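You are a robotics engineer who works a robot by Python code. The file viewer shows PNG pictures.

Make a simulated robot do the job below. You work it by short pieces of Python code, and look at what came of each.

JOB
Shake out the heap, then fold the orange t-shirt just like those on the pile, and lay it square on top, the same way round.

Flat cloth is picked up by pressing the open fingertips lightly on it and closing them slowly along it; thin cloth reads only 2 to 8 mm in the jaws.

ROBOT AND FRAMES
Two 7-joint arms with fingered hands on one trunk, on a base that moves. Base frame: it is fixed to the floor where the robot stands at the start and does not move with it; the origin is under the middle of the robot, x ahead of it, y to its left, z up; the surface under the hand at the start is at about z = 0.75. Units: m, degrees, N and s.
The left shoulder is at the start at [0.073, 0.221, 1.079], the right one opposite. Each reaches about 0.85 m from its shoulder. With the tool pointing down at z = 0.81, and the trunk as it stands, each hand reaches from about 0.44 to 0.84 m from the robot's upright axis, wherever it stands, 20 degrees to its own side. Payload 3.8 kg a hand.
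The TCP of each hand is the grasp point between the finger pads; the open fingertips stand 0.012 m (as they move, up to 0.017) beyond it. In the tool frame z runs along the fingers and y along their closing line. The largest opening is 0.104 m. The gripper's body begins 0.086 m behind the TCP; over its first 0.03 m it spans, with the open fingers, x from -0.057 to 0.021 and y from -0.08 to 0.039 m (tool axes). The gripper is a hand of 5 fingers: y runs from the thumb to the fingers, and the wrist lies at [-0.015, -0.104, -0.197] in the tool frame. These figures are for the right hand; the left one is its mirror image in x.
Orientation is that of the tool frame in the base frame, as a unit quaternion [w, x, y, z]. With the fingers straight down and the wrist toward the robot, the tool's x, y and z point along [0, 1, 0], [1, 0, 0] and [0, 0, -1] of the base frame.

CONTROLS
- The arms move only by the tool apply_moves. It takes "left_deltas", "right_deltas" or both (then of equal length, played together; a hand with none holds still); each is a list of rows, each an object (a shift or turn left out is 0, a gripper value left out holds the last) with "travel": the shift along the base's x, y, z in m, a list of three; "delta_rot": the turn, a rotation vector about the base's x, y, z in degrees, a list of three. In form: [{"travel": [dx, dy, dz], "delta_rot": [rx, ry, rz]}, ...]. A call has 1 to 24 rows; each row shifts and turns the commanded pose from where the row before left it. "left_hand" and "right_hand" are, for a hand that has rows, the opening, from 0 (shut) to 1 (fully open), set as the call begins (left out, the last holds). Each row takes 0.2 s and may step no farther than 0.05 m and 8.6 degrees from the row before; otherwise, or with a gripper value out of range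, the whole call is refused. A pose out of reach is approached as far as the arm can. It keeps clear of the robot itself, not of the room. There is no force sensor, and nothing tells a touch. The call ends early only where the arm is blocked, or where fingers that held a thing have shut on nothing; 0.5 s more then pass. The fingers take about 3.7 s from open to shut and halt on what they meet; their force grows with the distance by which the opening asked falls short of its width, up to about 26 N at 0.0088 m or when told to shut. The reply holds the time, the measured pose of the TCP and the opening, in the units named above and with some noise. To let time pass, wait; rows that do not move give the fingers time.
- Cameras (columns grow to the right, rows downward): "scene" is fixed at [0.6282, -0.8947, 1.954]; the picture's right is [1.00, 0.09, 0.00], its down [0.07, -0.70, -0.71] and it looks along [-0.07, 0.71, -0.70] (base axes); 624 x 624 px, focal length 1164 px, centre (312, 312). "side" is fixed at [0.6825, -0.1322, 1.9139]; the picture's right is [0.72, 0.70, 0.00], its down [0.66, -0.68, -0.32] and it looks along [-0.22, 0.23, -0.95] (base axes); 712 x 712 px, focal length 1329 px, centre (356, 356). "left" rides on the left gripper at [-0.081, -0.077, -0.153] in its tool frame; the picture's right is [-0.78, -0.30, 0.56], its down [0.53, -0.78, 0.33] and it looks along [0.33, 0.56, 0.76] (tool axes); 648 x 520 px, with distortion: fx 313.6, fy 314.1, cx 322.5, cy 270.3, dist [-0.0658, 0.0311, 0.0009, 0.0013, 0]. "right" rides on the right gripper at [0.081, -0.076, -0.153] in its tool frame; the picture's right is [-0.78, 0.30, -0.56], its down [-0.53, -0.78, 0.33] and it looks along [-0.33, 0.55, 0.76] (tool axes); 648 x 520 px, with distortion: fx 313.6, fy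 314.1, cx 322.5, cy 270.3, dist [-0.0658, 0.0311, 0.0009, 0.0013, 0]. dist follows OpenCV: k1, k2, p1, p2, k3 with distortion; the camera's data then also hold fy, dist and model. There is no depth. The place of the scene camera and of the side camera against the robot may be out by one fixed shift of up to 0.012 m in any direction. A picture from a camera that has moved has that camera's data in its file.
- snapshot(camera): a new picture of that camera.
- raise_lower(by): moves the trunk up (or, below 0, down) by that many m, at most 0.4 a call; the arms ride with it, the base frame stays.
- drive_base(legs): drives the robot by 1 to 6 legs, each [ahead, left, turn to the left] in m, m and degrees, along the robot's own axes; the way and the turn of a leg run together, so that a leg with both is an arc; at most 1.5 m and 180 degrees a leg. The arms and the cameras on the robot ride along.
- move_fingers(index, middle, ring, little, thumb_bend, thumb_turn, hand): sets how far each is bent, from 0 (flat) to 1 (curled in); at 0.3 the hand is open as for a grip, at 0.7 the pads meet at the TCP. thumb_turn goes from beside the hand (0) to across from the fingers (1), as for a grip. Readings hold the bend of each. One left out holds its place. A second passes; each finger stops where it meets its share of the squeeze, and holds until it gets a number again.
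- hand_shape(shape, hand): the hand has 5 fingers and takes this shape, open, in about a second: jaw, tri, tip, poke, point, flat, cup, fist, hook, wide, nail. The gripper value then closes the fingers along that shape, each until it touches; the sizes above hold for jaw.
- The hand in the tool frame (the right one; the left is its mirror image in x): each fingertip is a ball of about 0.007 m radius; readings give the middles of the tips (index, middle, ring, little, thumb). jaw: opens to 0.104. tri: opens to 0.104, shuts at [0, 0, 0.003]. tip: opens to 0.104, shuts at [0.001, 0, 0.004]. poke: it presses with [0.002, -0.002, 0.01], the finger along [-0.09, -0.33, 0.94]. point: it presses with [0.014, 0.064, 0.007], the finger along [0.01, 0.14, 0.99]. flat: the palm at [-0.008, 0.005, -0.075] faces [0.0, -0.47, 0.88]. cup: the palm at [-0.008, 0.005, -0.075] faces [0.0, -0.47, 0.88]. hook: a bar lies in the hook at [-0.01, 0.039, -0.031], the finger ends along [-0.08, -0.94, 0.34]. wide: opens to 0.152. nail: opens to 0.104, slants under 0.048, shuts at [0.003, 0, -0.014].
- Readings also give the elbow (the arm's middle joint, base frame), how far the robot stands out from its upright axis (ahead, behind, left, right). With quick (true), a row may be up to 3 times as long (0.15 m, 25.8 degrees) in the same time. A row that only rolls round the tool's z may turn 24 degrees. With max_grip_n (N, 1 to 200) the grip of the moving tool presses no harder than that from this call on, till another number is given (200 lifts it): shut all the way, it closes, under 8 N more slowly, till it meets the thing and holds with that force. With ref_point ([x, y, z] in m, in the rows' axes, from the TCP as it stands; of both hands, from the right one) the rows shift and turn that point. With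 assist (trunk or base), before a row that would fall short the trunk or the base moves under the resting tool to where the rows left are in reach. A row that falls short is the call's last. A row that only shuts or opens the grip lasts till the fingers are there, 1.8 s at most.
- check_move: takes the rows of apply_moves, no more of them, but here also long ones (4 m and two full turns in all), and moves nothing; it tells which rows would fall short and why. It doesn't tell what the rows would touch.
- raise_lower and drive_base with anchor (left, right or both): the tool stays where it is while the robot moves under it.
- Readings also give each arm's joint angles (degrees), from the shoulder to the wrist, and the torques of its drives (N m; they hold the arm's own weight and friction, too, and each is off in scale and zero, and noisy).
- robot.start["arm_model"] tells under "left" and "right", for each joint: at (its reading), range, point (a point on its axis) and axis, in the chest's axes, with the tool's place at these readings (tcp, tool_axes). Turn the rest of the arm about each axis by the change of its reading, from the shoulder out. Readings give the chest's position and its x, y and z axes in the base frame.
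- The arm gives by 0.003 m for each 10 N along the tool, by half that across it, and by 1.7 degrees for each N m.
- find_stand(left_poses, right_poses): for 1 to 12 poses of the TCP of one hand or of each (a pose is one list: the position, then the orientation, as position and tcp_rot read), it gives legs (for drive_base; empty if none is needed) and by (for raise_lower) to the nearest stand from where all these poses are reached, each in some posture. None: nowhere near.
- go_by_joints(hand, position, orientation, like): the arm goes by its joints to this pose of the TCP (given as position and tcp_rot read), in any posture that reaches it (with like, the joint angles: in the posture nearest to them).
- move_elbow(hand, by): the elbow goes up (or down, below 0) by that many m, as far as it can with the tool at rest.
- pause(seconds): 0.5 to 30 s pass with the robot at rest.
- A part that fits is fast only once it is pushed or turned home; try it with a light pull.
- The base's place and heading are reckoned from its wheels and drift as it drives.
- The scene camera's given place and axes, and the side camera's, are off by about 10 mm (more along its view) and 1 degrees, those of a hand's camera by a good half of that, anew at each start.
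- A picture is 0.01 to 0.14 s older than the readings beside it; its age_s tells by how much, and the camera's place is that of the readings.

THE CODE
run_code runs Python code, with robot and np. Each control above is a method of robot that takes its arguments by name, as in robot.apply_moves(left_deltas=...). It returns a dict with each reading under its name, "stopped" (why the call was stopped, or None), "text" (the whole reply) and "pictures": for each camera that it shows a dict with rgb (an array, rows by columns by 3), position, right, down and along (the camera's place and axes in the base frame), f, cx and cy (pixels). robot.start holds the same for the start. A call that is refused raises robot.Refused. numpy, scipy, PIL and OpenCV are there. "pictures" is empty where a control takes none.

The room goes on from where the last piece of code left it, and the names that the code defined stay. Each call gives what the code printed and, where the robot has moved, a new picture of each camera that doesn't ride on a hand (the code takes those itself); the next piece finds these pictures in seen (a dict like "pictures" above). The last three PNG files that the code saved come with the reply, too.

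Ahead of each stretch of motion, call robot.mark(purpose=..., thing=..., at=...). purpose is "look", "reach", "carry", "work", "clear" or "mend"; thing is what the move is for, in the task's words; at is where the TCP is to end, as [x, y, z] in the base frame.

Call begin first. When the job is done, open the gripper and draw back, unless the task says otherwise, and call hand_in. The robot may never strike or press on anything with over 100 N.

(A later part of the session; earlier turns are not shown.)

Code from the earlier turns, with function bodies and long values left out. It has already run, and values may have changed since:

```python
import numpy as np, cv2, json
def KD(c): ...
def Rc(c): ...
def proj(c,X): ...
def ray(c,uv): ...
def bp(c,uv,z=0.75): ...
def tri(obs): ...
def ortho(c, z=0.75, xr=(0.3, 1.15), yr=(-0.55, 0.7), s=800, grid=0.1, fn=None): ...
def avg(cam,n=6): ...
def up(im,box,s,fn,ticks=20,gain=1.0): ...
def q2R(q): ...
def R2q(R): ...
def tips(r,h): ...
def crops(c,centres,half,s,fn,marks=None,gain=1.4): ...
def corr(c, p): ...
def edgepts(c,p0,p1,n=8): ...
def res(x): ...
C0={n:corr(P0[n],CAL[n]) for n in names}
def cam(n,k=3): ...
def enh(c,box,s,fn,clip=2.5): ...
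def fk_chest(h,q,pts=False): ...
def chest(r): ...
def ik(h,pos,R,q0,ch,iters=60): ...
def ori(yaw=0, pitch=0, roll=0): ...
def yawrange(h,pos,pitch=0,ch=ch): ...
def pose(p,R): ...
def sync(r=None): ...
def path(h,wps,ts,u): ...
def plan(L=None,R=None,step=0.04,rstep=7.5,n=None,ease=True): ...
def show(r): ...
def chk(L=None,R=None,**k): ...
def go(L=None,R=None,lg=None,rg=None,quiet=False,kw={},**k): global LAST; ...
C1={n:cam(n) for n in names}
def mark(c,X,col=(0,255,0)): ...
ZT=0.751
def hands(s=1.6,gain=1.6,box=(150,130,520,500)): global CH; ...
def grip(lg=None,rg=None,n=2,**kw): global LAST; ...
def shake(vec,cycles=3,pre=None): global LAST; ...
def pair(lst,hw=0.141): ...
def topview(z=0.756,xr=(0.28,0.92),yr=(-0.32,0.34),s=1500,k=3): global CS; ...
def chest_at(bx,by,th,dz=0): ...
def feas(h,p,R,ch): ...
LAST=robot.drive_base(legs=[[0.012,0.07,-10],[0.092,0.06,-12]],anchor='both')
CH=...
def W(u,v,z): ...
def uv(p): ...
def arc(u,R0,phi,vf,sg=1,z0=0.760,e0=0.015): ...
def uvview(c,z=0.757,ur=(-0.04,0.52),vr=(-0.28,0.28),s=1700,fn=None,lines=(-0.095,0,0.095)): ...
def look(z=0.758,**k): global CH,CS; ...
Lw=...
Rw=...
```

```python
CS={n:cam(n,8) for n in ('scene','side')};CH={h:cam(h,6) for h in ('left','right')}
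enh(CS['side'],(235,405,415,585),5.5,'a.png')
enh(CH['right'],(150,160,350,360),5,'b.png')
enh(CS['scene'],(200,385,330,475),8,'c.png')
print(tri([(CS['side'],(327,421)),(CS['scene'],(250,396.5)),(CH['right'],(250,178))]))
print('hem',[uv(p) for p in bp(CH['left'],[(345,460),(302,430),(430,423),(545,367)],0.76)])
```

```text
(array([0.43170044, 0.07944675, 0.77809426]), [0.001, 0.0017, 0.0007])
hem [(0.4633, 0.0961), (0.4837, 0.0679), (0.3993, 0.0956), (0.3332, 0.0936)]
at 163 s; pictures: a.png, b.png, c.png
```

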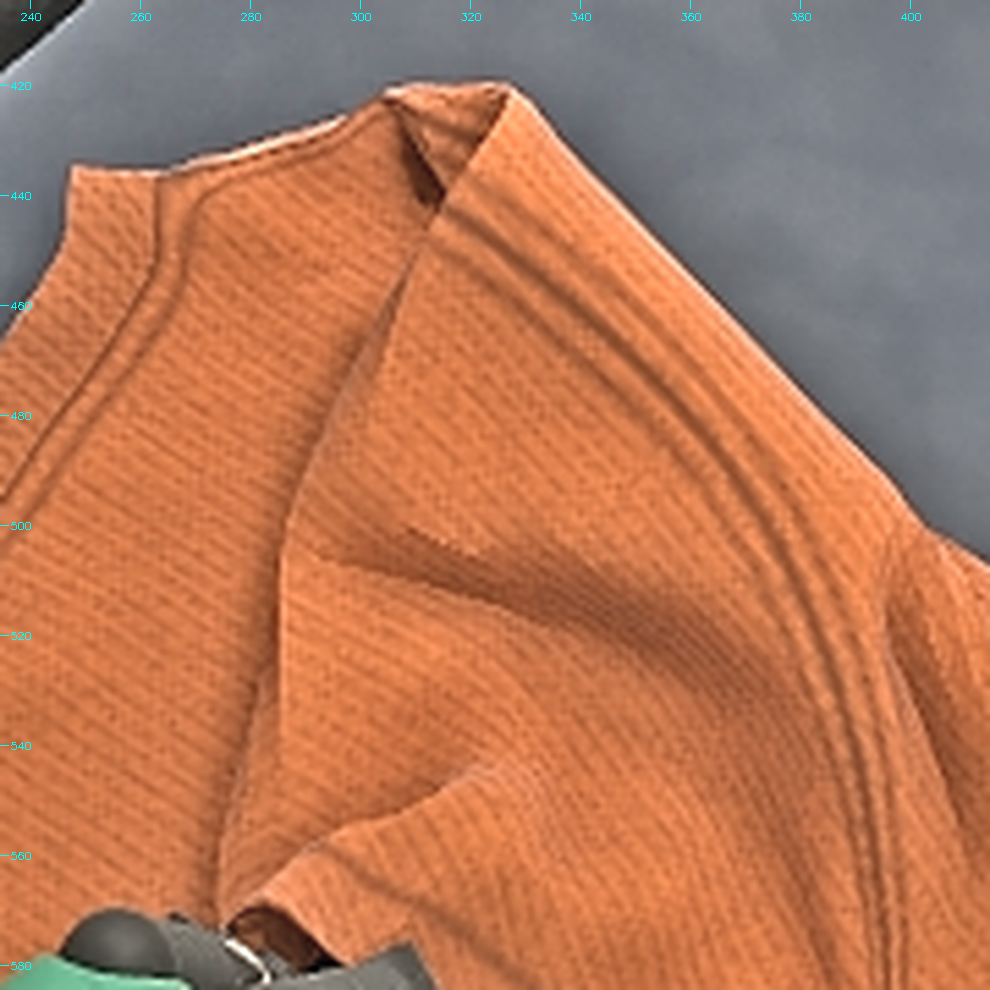

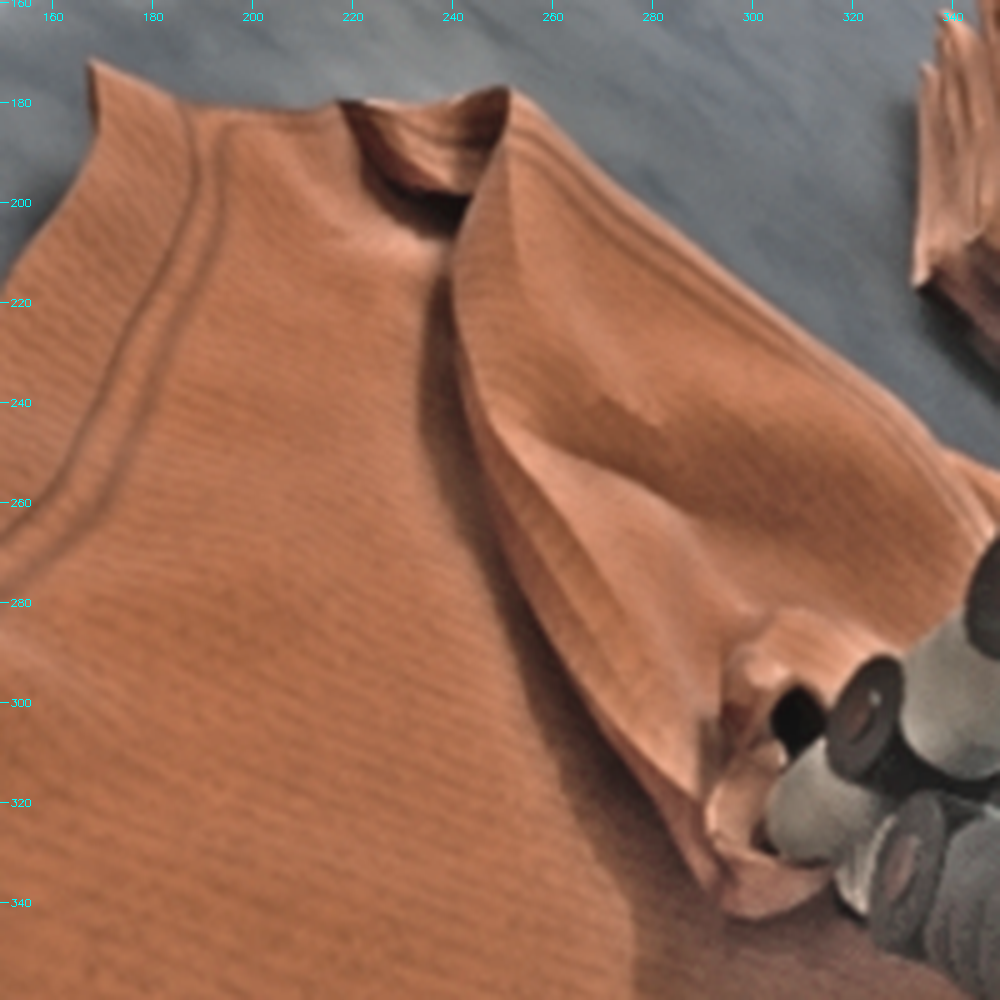

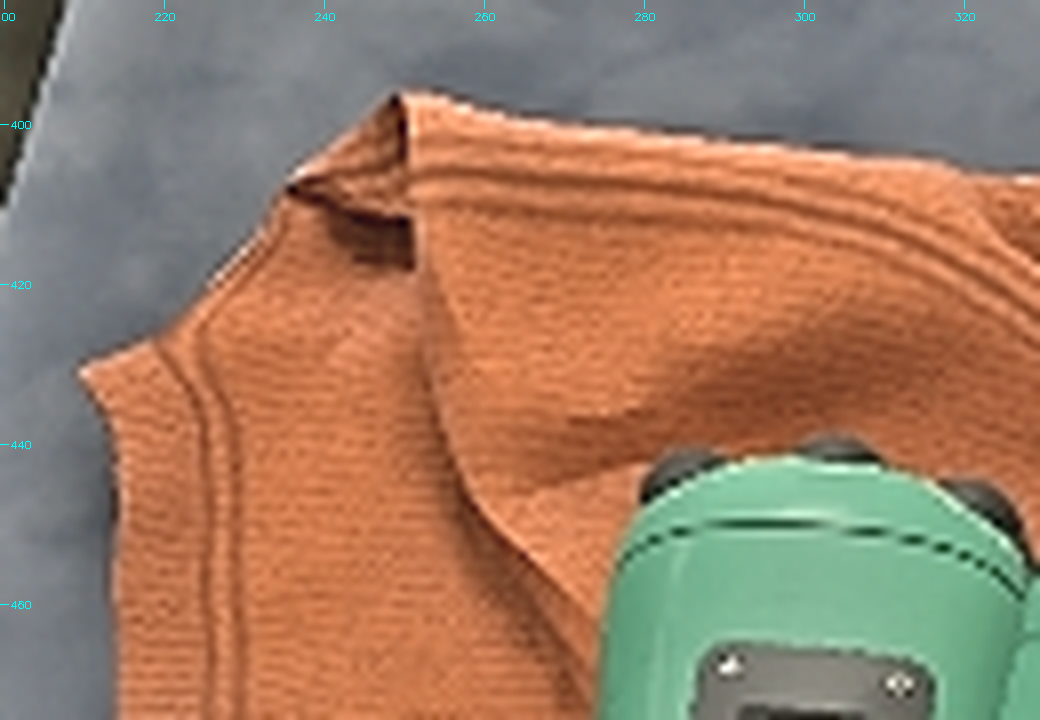

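```python
print('armrest',[ (z,bp(C1['left'],[(622,75),(585,111),(450,68)],z)[:,:2].round(2).tolist()) for z in (0.62,0.68,0.72)])
robot.mark(purpose='clear',thing='orange t-shirt (let go of the left flap)',at=W(0.124,-0.055,0.83).tolist())
grip(0.22,0.22,n=2)
Lw=[(W(0.42,0.006,0.80),None),(W(0.425,-0.025,0.835),ori(-82,-12,10)),(W(0.443,-0.16,0.825),ori(-80,-3,28))]
Rw=[(W(0.124,-0.046,0.80),None),(W(0.122,-0.09,0.845),ori(92,28)),(W(0.12,-0.27,0.825),ori(100,35))]
r=chk(Lw,Rw,step=0.03)
if 'every row is in reach' in r['text']:
    robot.mark(purpose='reach',thing='orange t-shirt (right sleeve and right hem corner)',at=W(0.12,-0.24,0.76).tolist())
    go(Lw[:2],Rw[:2],step=0.025,quiet=True)
    go(Lw[2:],Rw[2:],lg=0.33,rg=0.6,step=0.035);look()
```

```text
armrest [(0.62, [[0.39, -0.37], [0.43, -0.34], [0.56, -0.52]]), (0.68, [[0.41, -0.31], [0.44, -0.29], [0.55, -0.44]]), (0.72, [[0.42, -0.28], [0.45, -0.25], [0.55, -0.39]])]
t=165.1 stop=None
 left: [0.7953, 0.0405, 0.7791] err [-0.3 -0.8  1.1] 0.2deg gap 0.0238 bend [0.61, 0.62, 0.61, 0.61, 0.61, 1.0] elbow [0.551, 0.3, 0.998]
    q [82.3, 29.8, -66.4, 61.2, 74.4, -75.8, -36.4] tq [15.22, 1.28, 7.2, 2.7, 0.09, 0.31, 0.02]
 right: [0.5103, -0.0536, 0.7795] err [-0.4  0.3  0.5] 0.1deg gap 0.0252 bend [0.61, 0.61, 0.61, 0.61, 0.6, 1.0] elbow [0.217, -0.353, 0.922]
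    q [58.5, 39.6, -61.3, 94.6, 120.2, -67.5, -79.1] tq [13.8, 0.66, 6.89, 3.3, 1.04, 0.3, -0.05]
9 rows: every row is in reach
left fingertips at the last pose, as now bent (base frame): [[0.845, -0.15, 0.819], [0.859, -0.146, 0.827], [0.872, -0.146, 0.838], [0.88, -0.146, 0.856], [0.843, -0.111, 0.825]]
right fingertips at the last pose, as now bent (base frame): [[0.533, -0.271, 0.833], [0.549, -0.268, 0.833], [0.566, -0.267, 0.837], [0.582, -0.27, 0.848], [0.544, -0.302, 0.812]]
t=169.1 stop=None
 left: [0.8444, -0.1312, 0.8265] err [-0.7 -1.   1.5] 0.1deg gap 0.0346 bend [0.57, 0.57, 0.57, 0.57, 0.57, 1.0] elbow [0.546, 0.207, 1.009]
    q [86.8, 12.1, -69.5, 50.5, 58.3, -50.8, -30.6] tq [16.08, -0.36, 6.55, 2.67, -0.09, 0.78, 0.01]
 right: [0.5414, -0.287, 0.8259] err [-1.1  0.7  0.9] 0.3deg gap 0.0614 bend [0.46, 0.46, 0.46, 0.46, 0.47, 0.99] elbow [0.3047, -0.334, 1.0019]
    q [84.7, 29.0, -77.9, 29.2, 142.9, -115.3, -113.3] tq [18.23, 0.38, 4.27, 0.29, 0.87, -0.34, -0.05]
at 169 s; pictures: scene, side, a.png, b.png, c.png
```

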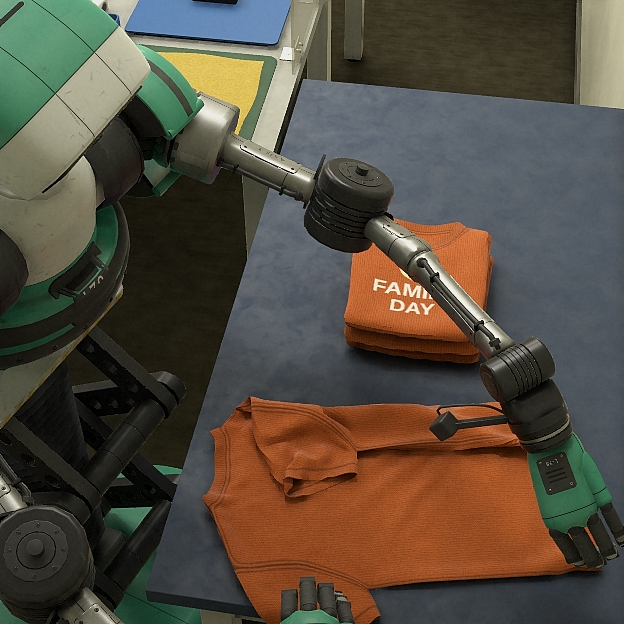

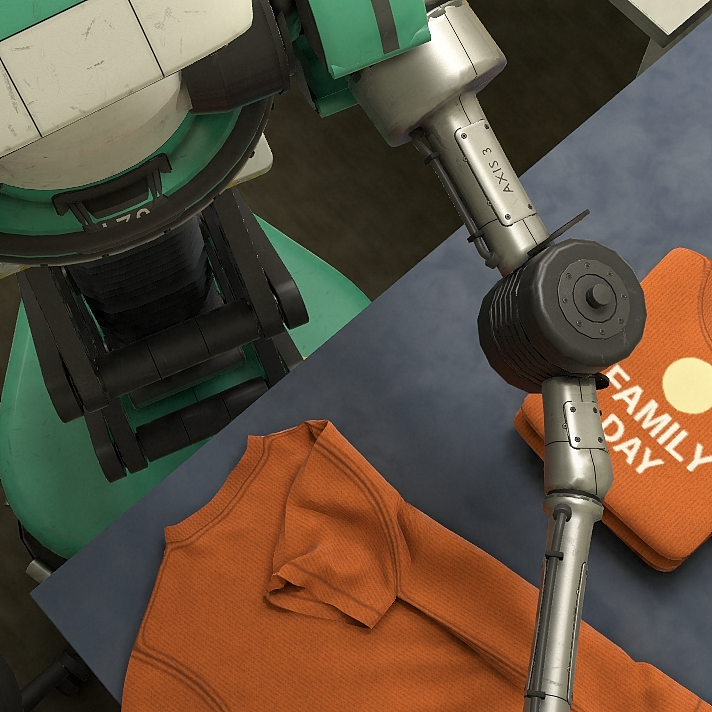

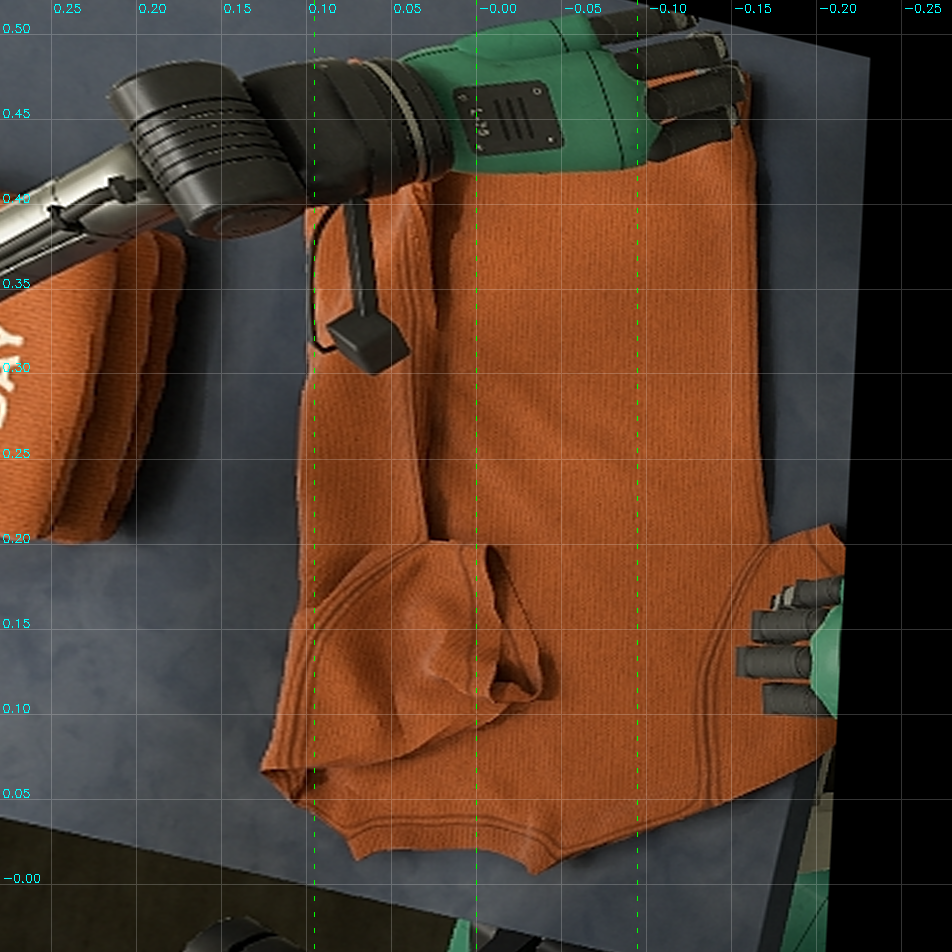

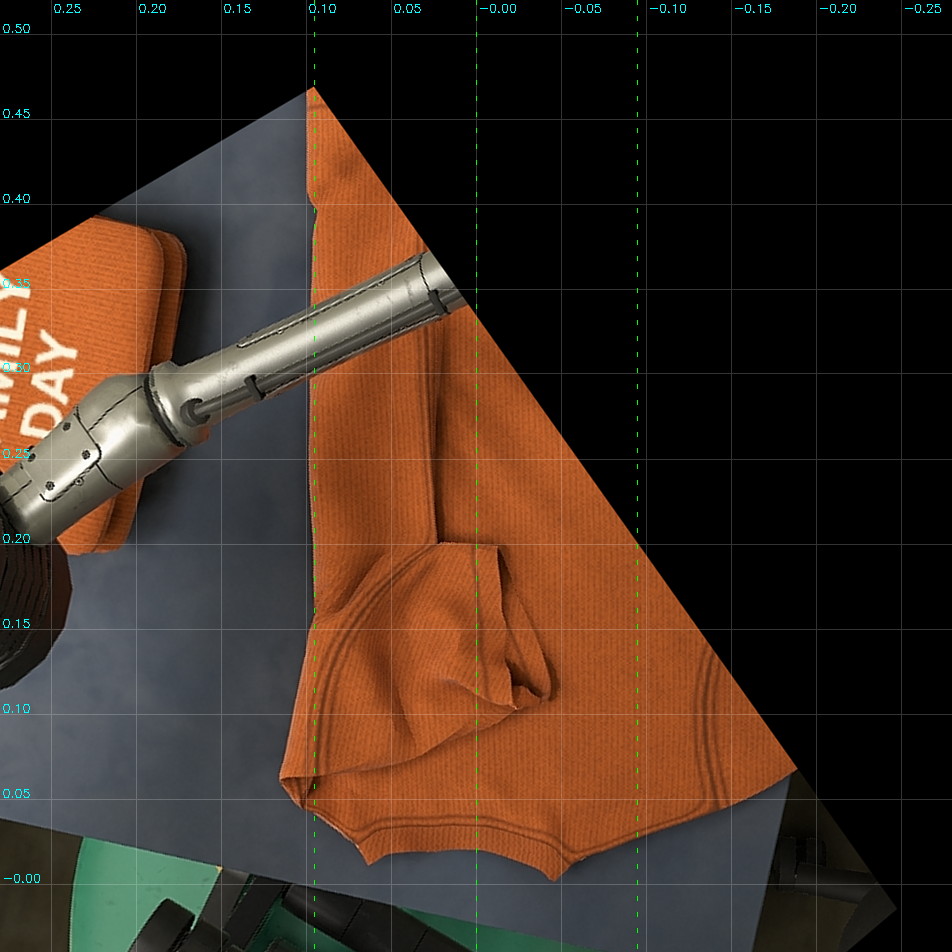

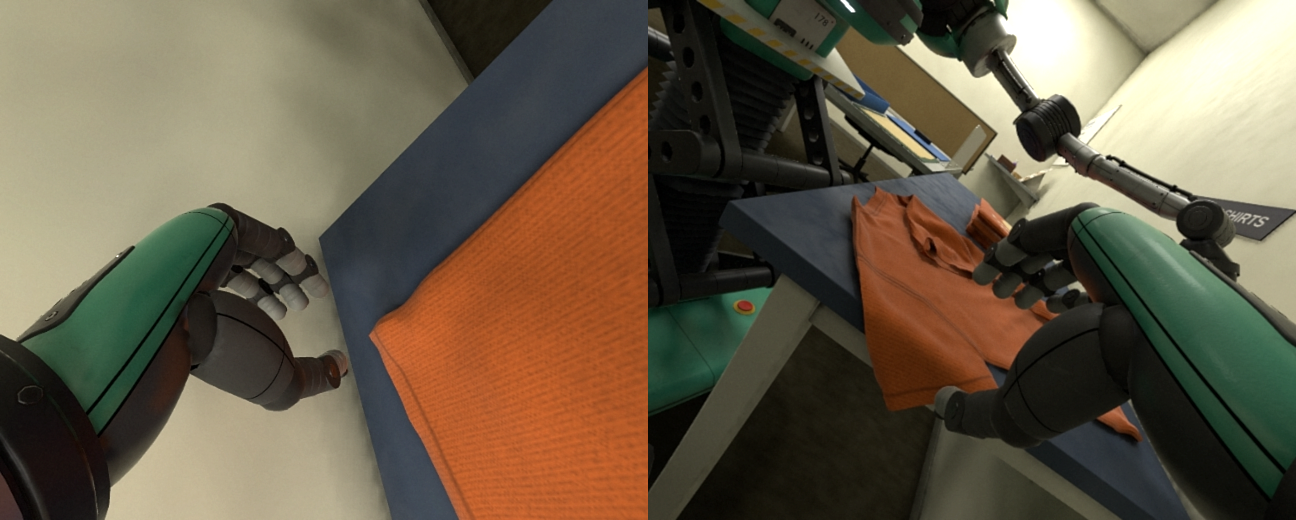

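```python
CR=CH['right'];CL=CH['left']
up(CR['rgb'],(180,230,400,430),4.8,'a.png',gain=2.2)
for nm,px in (('cuff top',(242,410)),('top edge at table edge',(217,330)),('cuff mid',(287,404))):
    print(nm,[(z,bp(CR,[px],z)[0][:2].round(3).tolist(),uv(bp(CR,[px],z)[0])) for z in (0.755,0.74,0.73,0.72,0.71)])
print('corner',bp(CR,[(81,201)],ZT),bp(CR,[(214,290)],ZT))
print('table edge uv',[uv(p) for p in ([0.35,-0.205],[0.55,-0.217],[0.92,-0.238])])
print('hem corner',[uv(p) for p in bp(CL,[(371,334),(378,320),(409,300),(425,278),(500,210)],0.757)])
c=dict(C1['left']);c['rgb']=(255*(c['rgb']/255.)**0.45).astype(np.uint8);up(c['rgb'],(380,0,648,180),4,'b.png')
c=dict(C0['right']);c['rgb']=(255*(c['rgb']/255.)**0.45).astype(np.uint8);up(c['rgb'],(180,380,480,520),4,'c.png')
```

```text
cuff top [(0.755, [0.535, -0.297], (0.1108, -0.2781)), (0.74, [0.539, -0.282], (0.1176, -0.2643)), (0.73, [0.542, -0.273], (0.1222, -0.2551)), (0.72, [0.545, -0.263], (0.1267, -0.2459)), (0.71, [0.549, -0.253], (0.1313, -0.2367))]
top edge at table edge [(0.755, [0.495, -0.247], (0.0792, -0.2227)), (0.74, [0.496, -0.227], (0.0828, -0.2032)), (0.73, [0.496, -0.214], (0.0852, -0.1902)), (0.72, [0.496, -0.201], (0.0877, -0.1772)), (0.71, [0.497, -0.188], (0.0901, -0.1642))]
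cuff mid [(0.755, [0.564, -0.271], (0.1434, -0.2571)), (0.74, [0.571, -0.254], (0.1536, -0.2411)), (0.73, [0.576, -0.243], (0.1604, -0.2305)), (0.72, [0.581, -0.231], (0.1672, -0.2198)), (0.71, [0.587, -0.219], (0.174, -0.2092))]
corner [[ 0.34916172 -0.20697998  0.751     ]] [[ 0.47339422 -0.19907618  0.751     ]]
table edge uv [(-0.0577, -0.1591), (0.1382, -0.2012), (0.5007, -0.2779)]
hem corner [(0.4781, -0.1642), (0.4643, -0.1691), (0.4286, -0.1648), (0.4084, -0.1689), (0.3466, -0.1688)]
at 169 s; pictures: a.png, b.png, c.png
```

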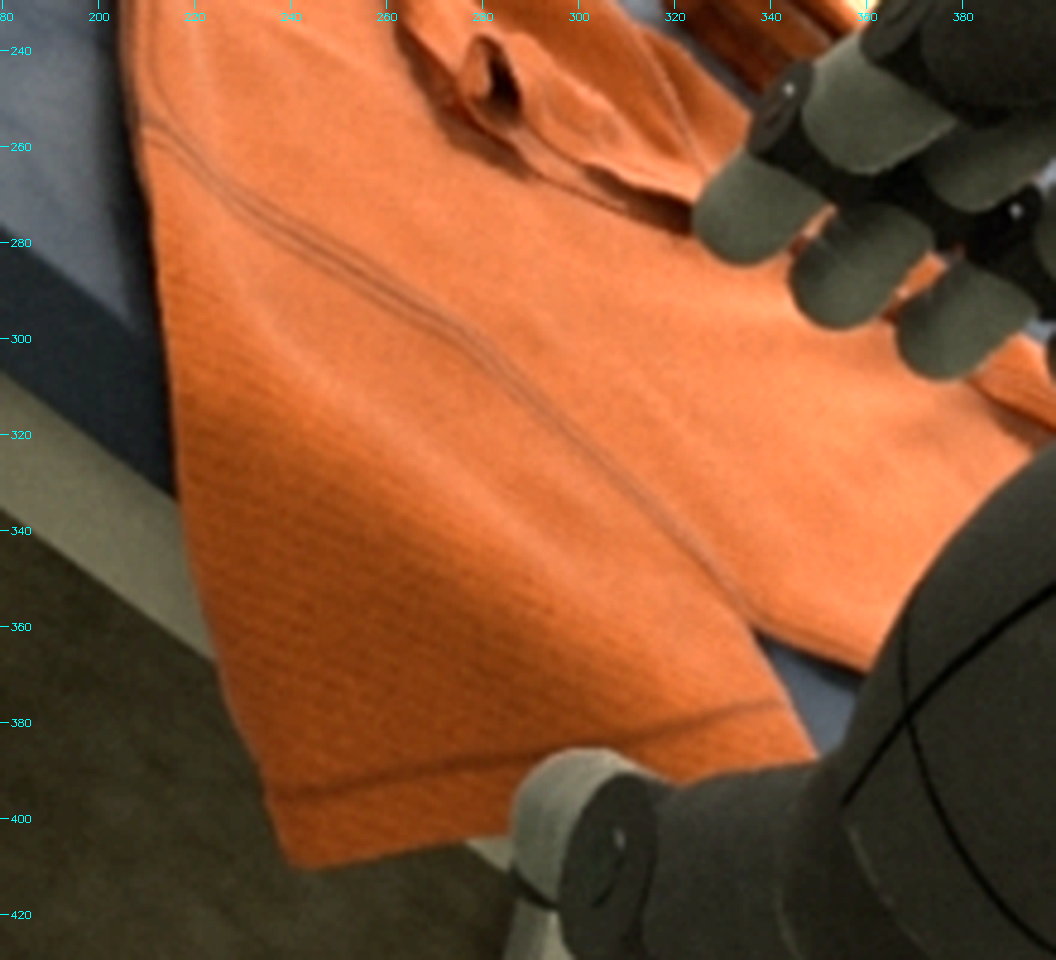

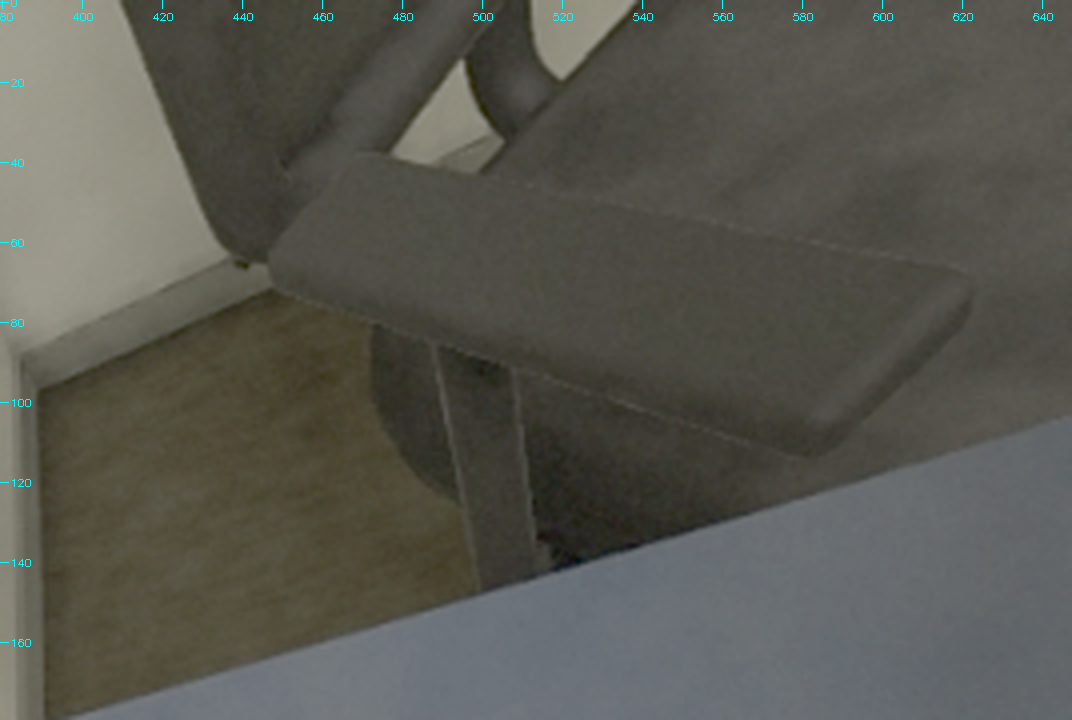

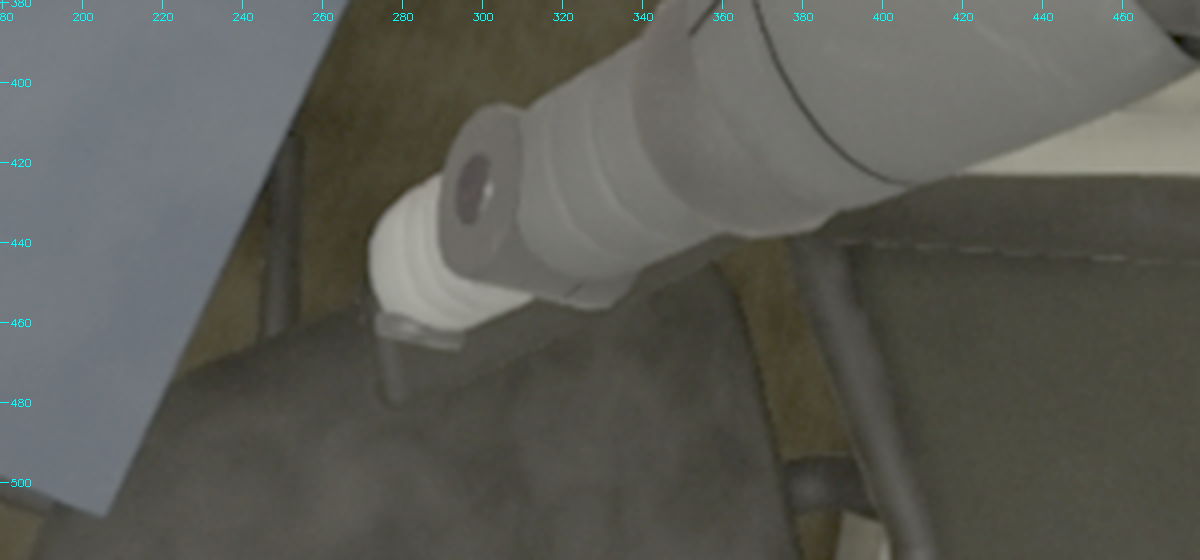

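```python
print('armrest',tri([(C1['left'],(621,70)),(C0['right'],(279,480))]))
Lw=[(W(0.442,-0.166,0.79),ori(-80,0,27)),(W(0.442,-0.166,0.765),None)]
Rw=[(W(0.13,-0.245,0.805),ori(90,32)),(W(0.135,-0.228,0.787),ori(86,30))]
r=chk(Lw,Rw+[],step=0.018)
if 'every row is in reach' in r['text']:
    go(Lw,Rw,lg=0.33,rg=1.0,step=0.012)
    print(tips(LAST,'left').round(4),[(uv(p),round(p[2],3)) for p in tips(LAST,'right')])
    hands(s=2.0,box=(190,200,500,500),gain=1.9)
```

```text
armrest (array([ 0.39888527, -0.33730688,  0.65846516]), [0.0017, 0.0017])
4 rows: every row is in reach
left fingertips at the last pose, as now bent (base frame): [[0.845, -0.161, 0.76], [0.86, -0.158, 0.767], [0.873, -0.157, 0.778], [0.881, -0.157, 0.796], [0.842, -0.112, 0.763]]
right fingertips at the last pose, as now bent (base frame): [[0.546, -0.208, 0.804], [0.563, -0.21, 0.804], [0.579, -0.211, 0.807], [0.595, -0.217, 0.819], [0.548, -0.276, 0.766]]
t=170.8 stop=None
 left: [0.8449, -0.1382, 0.7666] err [-0.1 -2.   1.6] 0.3deg gap 0.0346 bend [0.57, 0.57, 0.57, 0.57, 0.57, 1.0] elbow [0.5341, 0.1981, 0.9821]
    q [81.2, 9.5, -68.4, 44.4, 58.2, -41.9, -33.7] tq [15.42, -0.11, 5.4, 3.19, -0.18, 0.57, 0.09]
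 right: [0.5494, -0.243, 0.7881] err [-1.5  1.   1.1] 0.3deg gap 0.1039 bend [0.3, 0.3, 0.3, 0.31, 0.3, 0.97] elbow [0.2358, -0.3779, 0.9837]
    q [76.5, 43.8, -75.2, 61.5, 142.4, -86.1, -101.4] tq [16.41, 2.22, 7.1, 1.22, 1.24, -0.18, -0.07]
[[ 0.8451 -0.163   0.7608]
 [ 0.8607 -0.1596  0.7686]
 [ 0.8729 -0.1583  0.7788]
 [ 0.8818 -0.1583  0.7966]
 [ 0.8421 -0.1136  0.7642]] [((0.1394, -0.1738), np.float64(0.815)), ((0.1567, -0.1775), np.float64(0.814)), ((0.1721, -0.182), np.float64(0.818)), ((0.1829, -0.1981), np.float64(0.832)), ((0.1224, -0.2763), np.float64(0.757))]
at 171 s; pictures: scene, side, a.png, b.png
```

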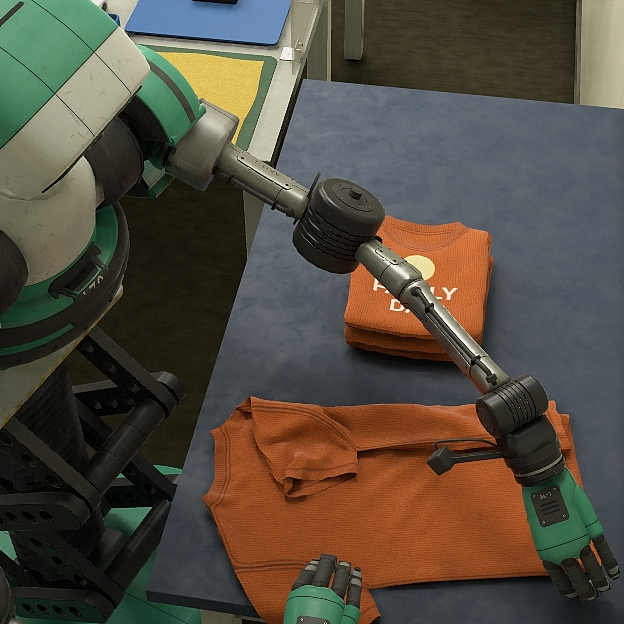

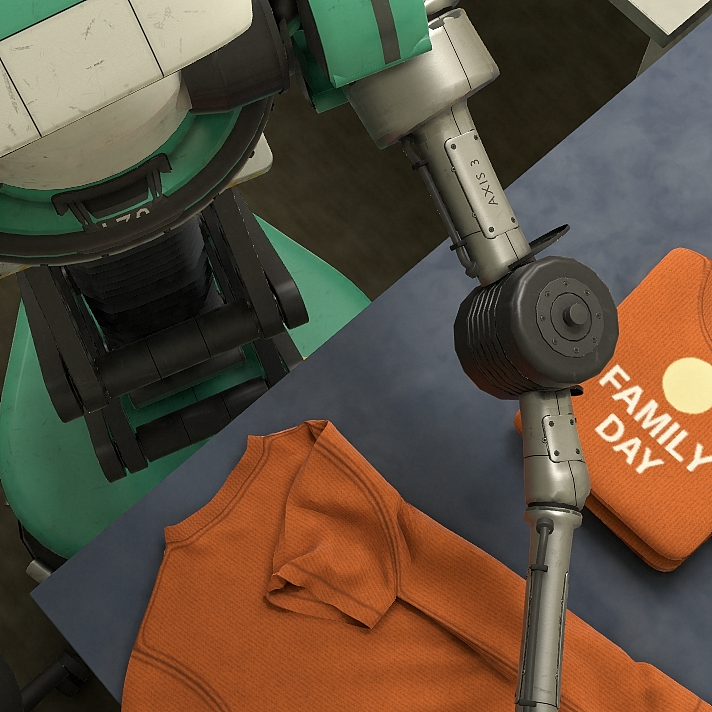

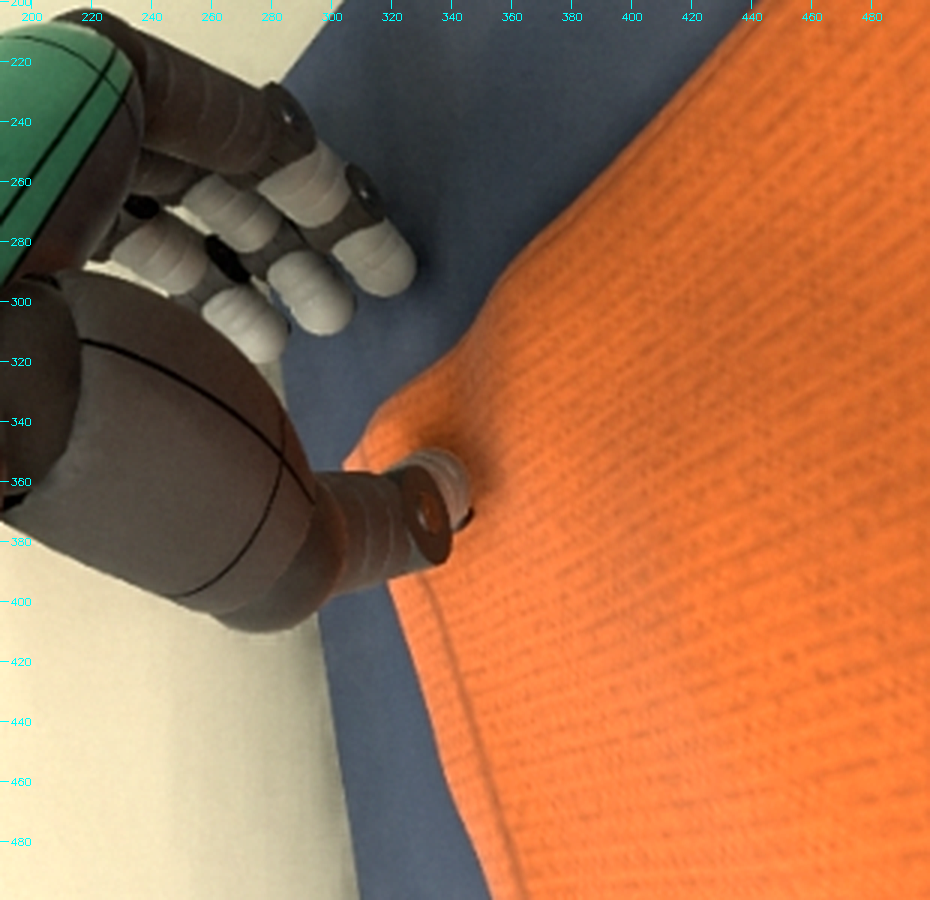

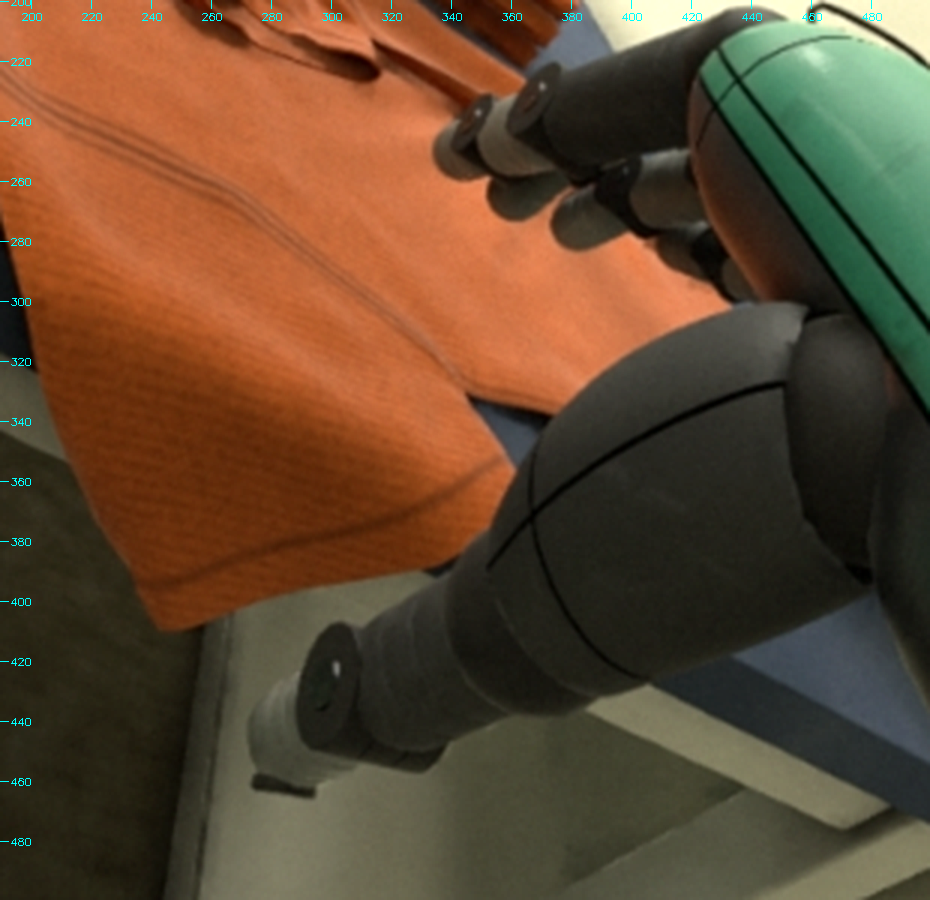

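```python
for nm,a,b in (('cuff corner',(242,410.5),(243,410)),('hemline top',(235.5,396),(236,394)),('armpit',(335,360),(345,331)),('hemline under',(343,375.5),(359,352))):
    X,e=tri([(CR,a),(CH['right'],b)]);print(nm,X.round(4),uv(X),e)
print(CR['position'],CH['right']['position'])
# rim line from both views
def plane(c,p,q):
    d=ray(c,[p,q]);n=np.cross(d[0],d[1]);return n/np.linalg.norm(n),c['position']
n1,o1=plane(CR,(245,410),(285,403.5))
for px in [(255,407),(270,402),(290,396),(310,393),(330,390)]:
    d=ray(CH['right'],[px])[0];o=CH['right']['position'];t=n1@(o1-o)/(n1@d);X=o+t*d;print(px,uv(X),X[2].round(3))
```

```text
cuff corner [ 0.5525 -0.2403  0.6955] (0.1371, -0.2246) [0.0009, 0.0009]
hemline top [ 0.5413 -0.2364  0.7023] (0.1267, -0.2191) [0.0001, 0.0001]
armpit [ 0.6074 -0.1789  0.753 ] (0.2006, -0.1723) [0.0003, 0.0003]
hemline under [ 0.6122 -0.2045  0.7589] (0.2016, -0.1983) [0.0001, 0.0001]
[ 0.48874304 -0.44123761  0.90207338] [ 0.46191298 -0.37250143  0.87746033]
(255, 407) (0.1414, -0.2257) 0.703
(270, 402) (0.1502, -0.2232) 0.708
(290, 396) (0.1614, -0.2213) 0.717
(310, 393) (0.1677, -0.2256) 0.732
(330, 390) (0.1737, -0.2298) 0.745
at 171 s; pictures: none, as the robot has not moved
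```

```python
robot.mark(purpose='reach',thing='orange t-shirt (top edge of the right sleeve)',at=W(0.064,-0.175,0.766).tolist())
Rw=[(W(0.09,-0.2,0.815),ori(65,10)),(W(0.066,-0.176,0.80),ori(46,3))]
go(None,Rw,rg=0.33,step=0.009,quiet=True)
if LAST['right_finger_gap']>0.045: grip(None,0.33,n=1)
go([(W(0.442,-0.166,0.7635),ori(-80,4,27))],[(W(0.064,-0.175,0.7645),ori(45,2))],step=0.012)
print([(uv(p),round(p[2],3)) for p in tips(LAST,'left')],[(uv(p),round(p[2],3)) for p in tips(LAST,'right')])
hands(s=2.2,box=(220,200,500,480),gain=1.7)
```

```text
t=174.5 stop=None
 left: [0.8446, -0.1379, 0.7656] err [-0.4 -1.7  2.1] 0.4deg gap 0.0362 bend [0.56, 0.57, 0.57, 0.57, 0.56, 1.0] elbow [0.5338, 0.2109, 0.9752]
    q [79.1, 11.8, -67.4, 47.5, 58.4, -38.8, -33.1] tq [15.6, -1.07, 5.54, 2.93, 0.01, 0.58, 0.04]
 right: [0.4713, -0.2013, 0.7663] err [-1.4  1.   1.8] 0.3deg gap 0.0326 bend [0.57, 0.57, 0.57, 0.56, 0.58, 1.0] elbow [0.1112, -0.4219, 1.0379]
    q [81.1, 72.1, -88.4, 121.4, 89.3, -40.2, -23.9] tq [10.89, 2.02, 7.03, 1.42, 0.14, 0.89, -0.01]
[((0.4367, -0.193), np.float64(0.761)), ((0.4538, -0.1909), np.float64(0.769)), ((0.4661, -0.1909), np.float64(0.779)), ((0.4749, -0.1911), np.float64(0.797)), ((0.443, -0.1422), np.float64(0.761))] [((0.079, -0.1545), np.float64(0.764)), ((0.0886, -0.1681), np.float64(0.763)), ((0.0988, -0.1805), np.float64(0.767)), ((0.1098, -0.1928), np.float64(0.779)), ((0.0426, -0.1891), np.float64(0.763))]
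at 174 s; pictures: scene, side, a.png, b.png
```

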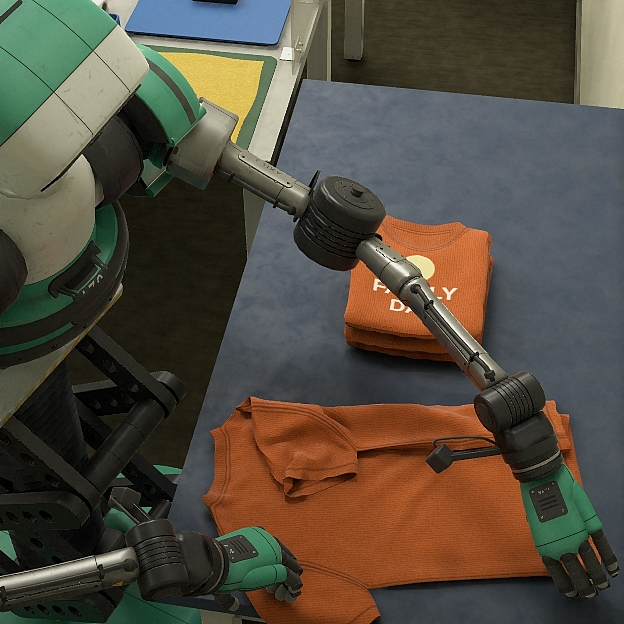

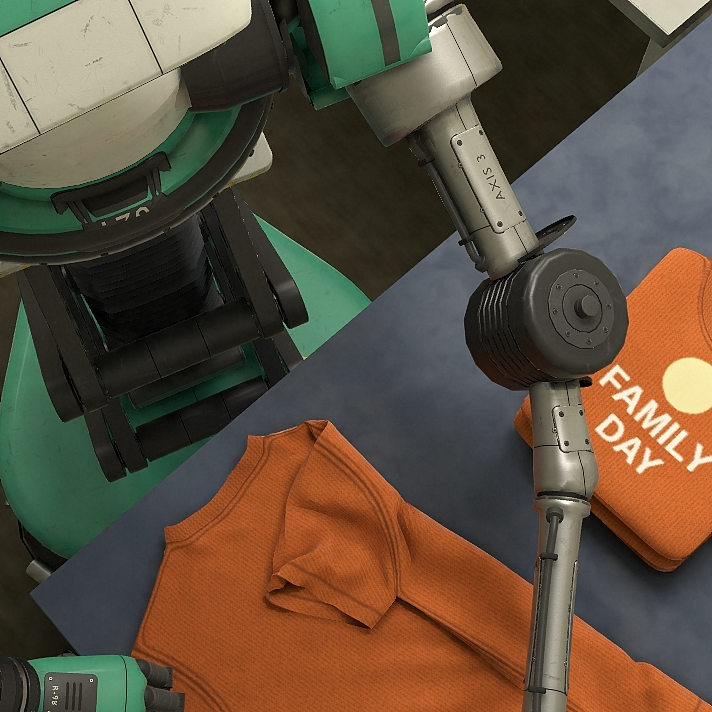

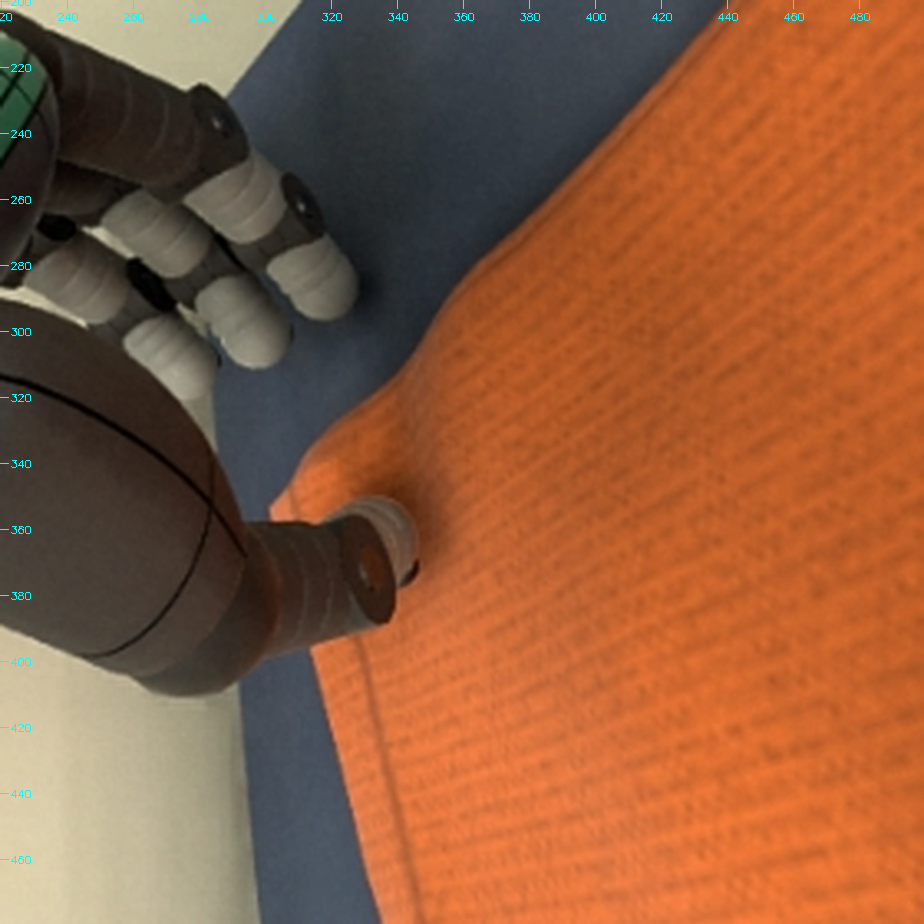

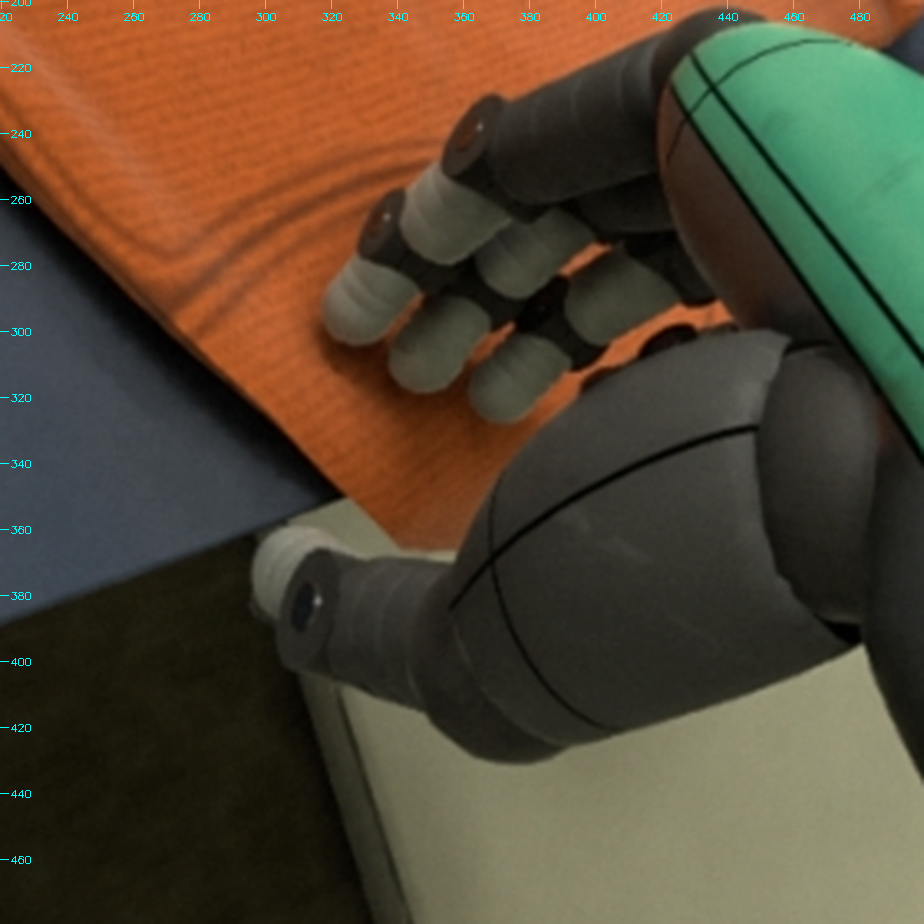

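```python
go([(W(0.442,-0.155,0.763),ori(-80,3,27))],[(W(0.07,-0.171,0.7632),ori(45,7))],lg=0,rg=0,n=6,ease=False,quiet=True)
r=grip(0,0,n=1)
print(r['left_fingertips'],r['right_fingertips'])
CH={h:cam(h,2) for h in ('left','right')}
up(CH['left']['rgb'],(220,200,500,480),3.2,'a.png',gain=1.6);up(CH['right']['rgb'],(200,200,480,480),3.2,'b.png',gain=1.7)
```

```text
t=177.2 stop=None
 left: [0.8419, -0.1269, 0.7669] err [-1.5 -1.5  3.9] 0.2deg gap 0.0 bend [0.69, 0.71, 0.72, 0.72, 0.7, 1.0] elbow [0.537, 0.2231, 0.9727]
    q [78.6, 14.2, -67.5, 51.2, 57.5, -40.2, -31.7] tq [13.91, 0.5, 5.11, 2.09, -0.16, 0.3, -0.04]
 right: [0.4768, -0.1968, 0.7647] err [-1.3  0.6  1.5] 0.2deg gap 0.0 bend [0.68, 0.71, 0.72, 0.72, 0.7, 1.0] elbow [0.1051, -0.422, 1.0359]
    q [78.8, 73.0, -87.9, 120.7, 93.5, -34.8, -29.3] tq [10.62, 2.24, 7.19, 1.51, 0.29, 0.79, -0.05]
[[-0.0071, 0.0038, 0.0034], [0.01, 0.0002, 0.0046], [0.0259, -0.0002, 0.0001], [0.0426, 0.0009, -0.0114], [0.0008, -0.0055, 0.0023]] [[0.006, 0.0052, 0.0047], [-0.0103, -0.0004, 0.0044], [-0.027, -0.0001, 0.001], [-0.0428, 0.002, -0.0121], [0.0007, 0.0003, 0.0031]]
at 180 s; pictures: scene, side, a.png, b.png
```

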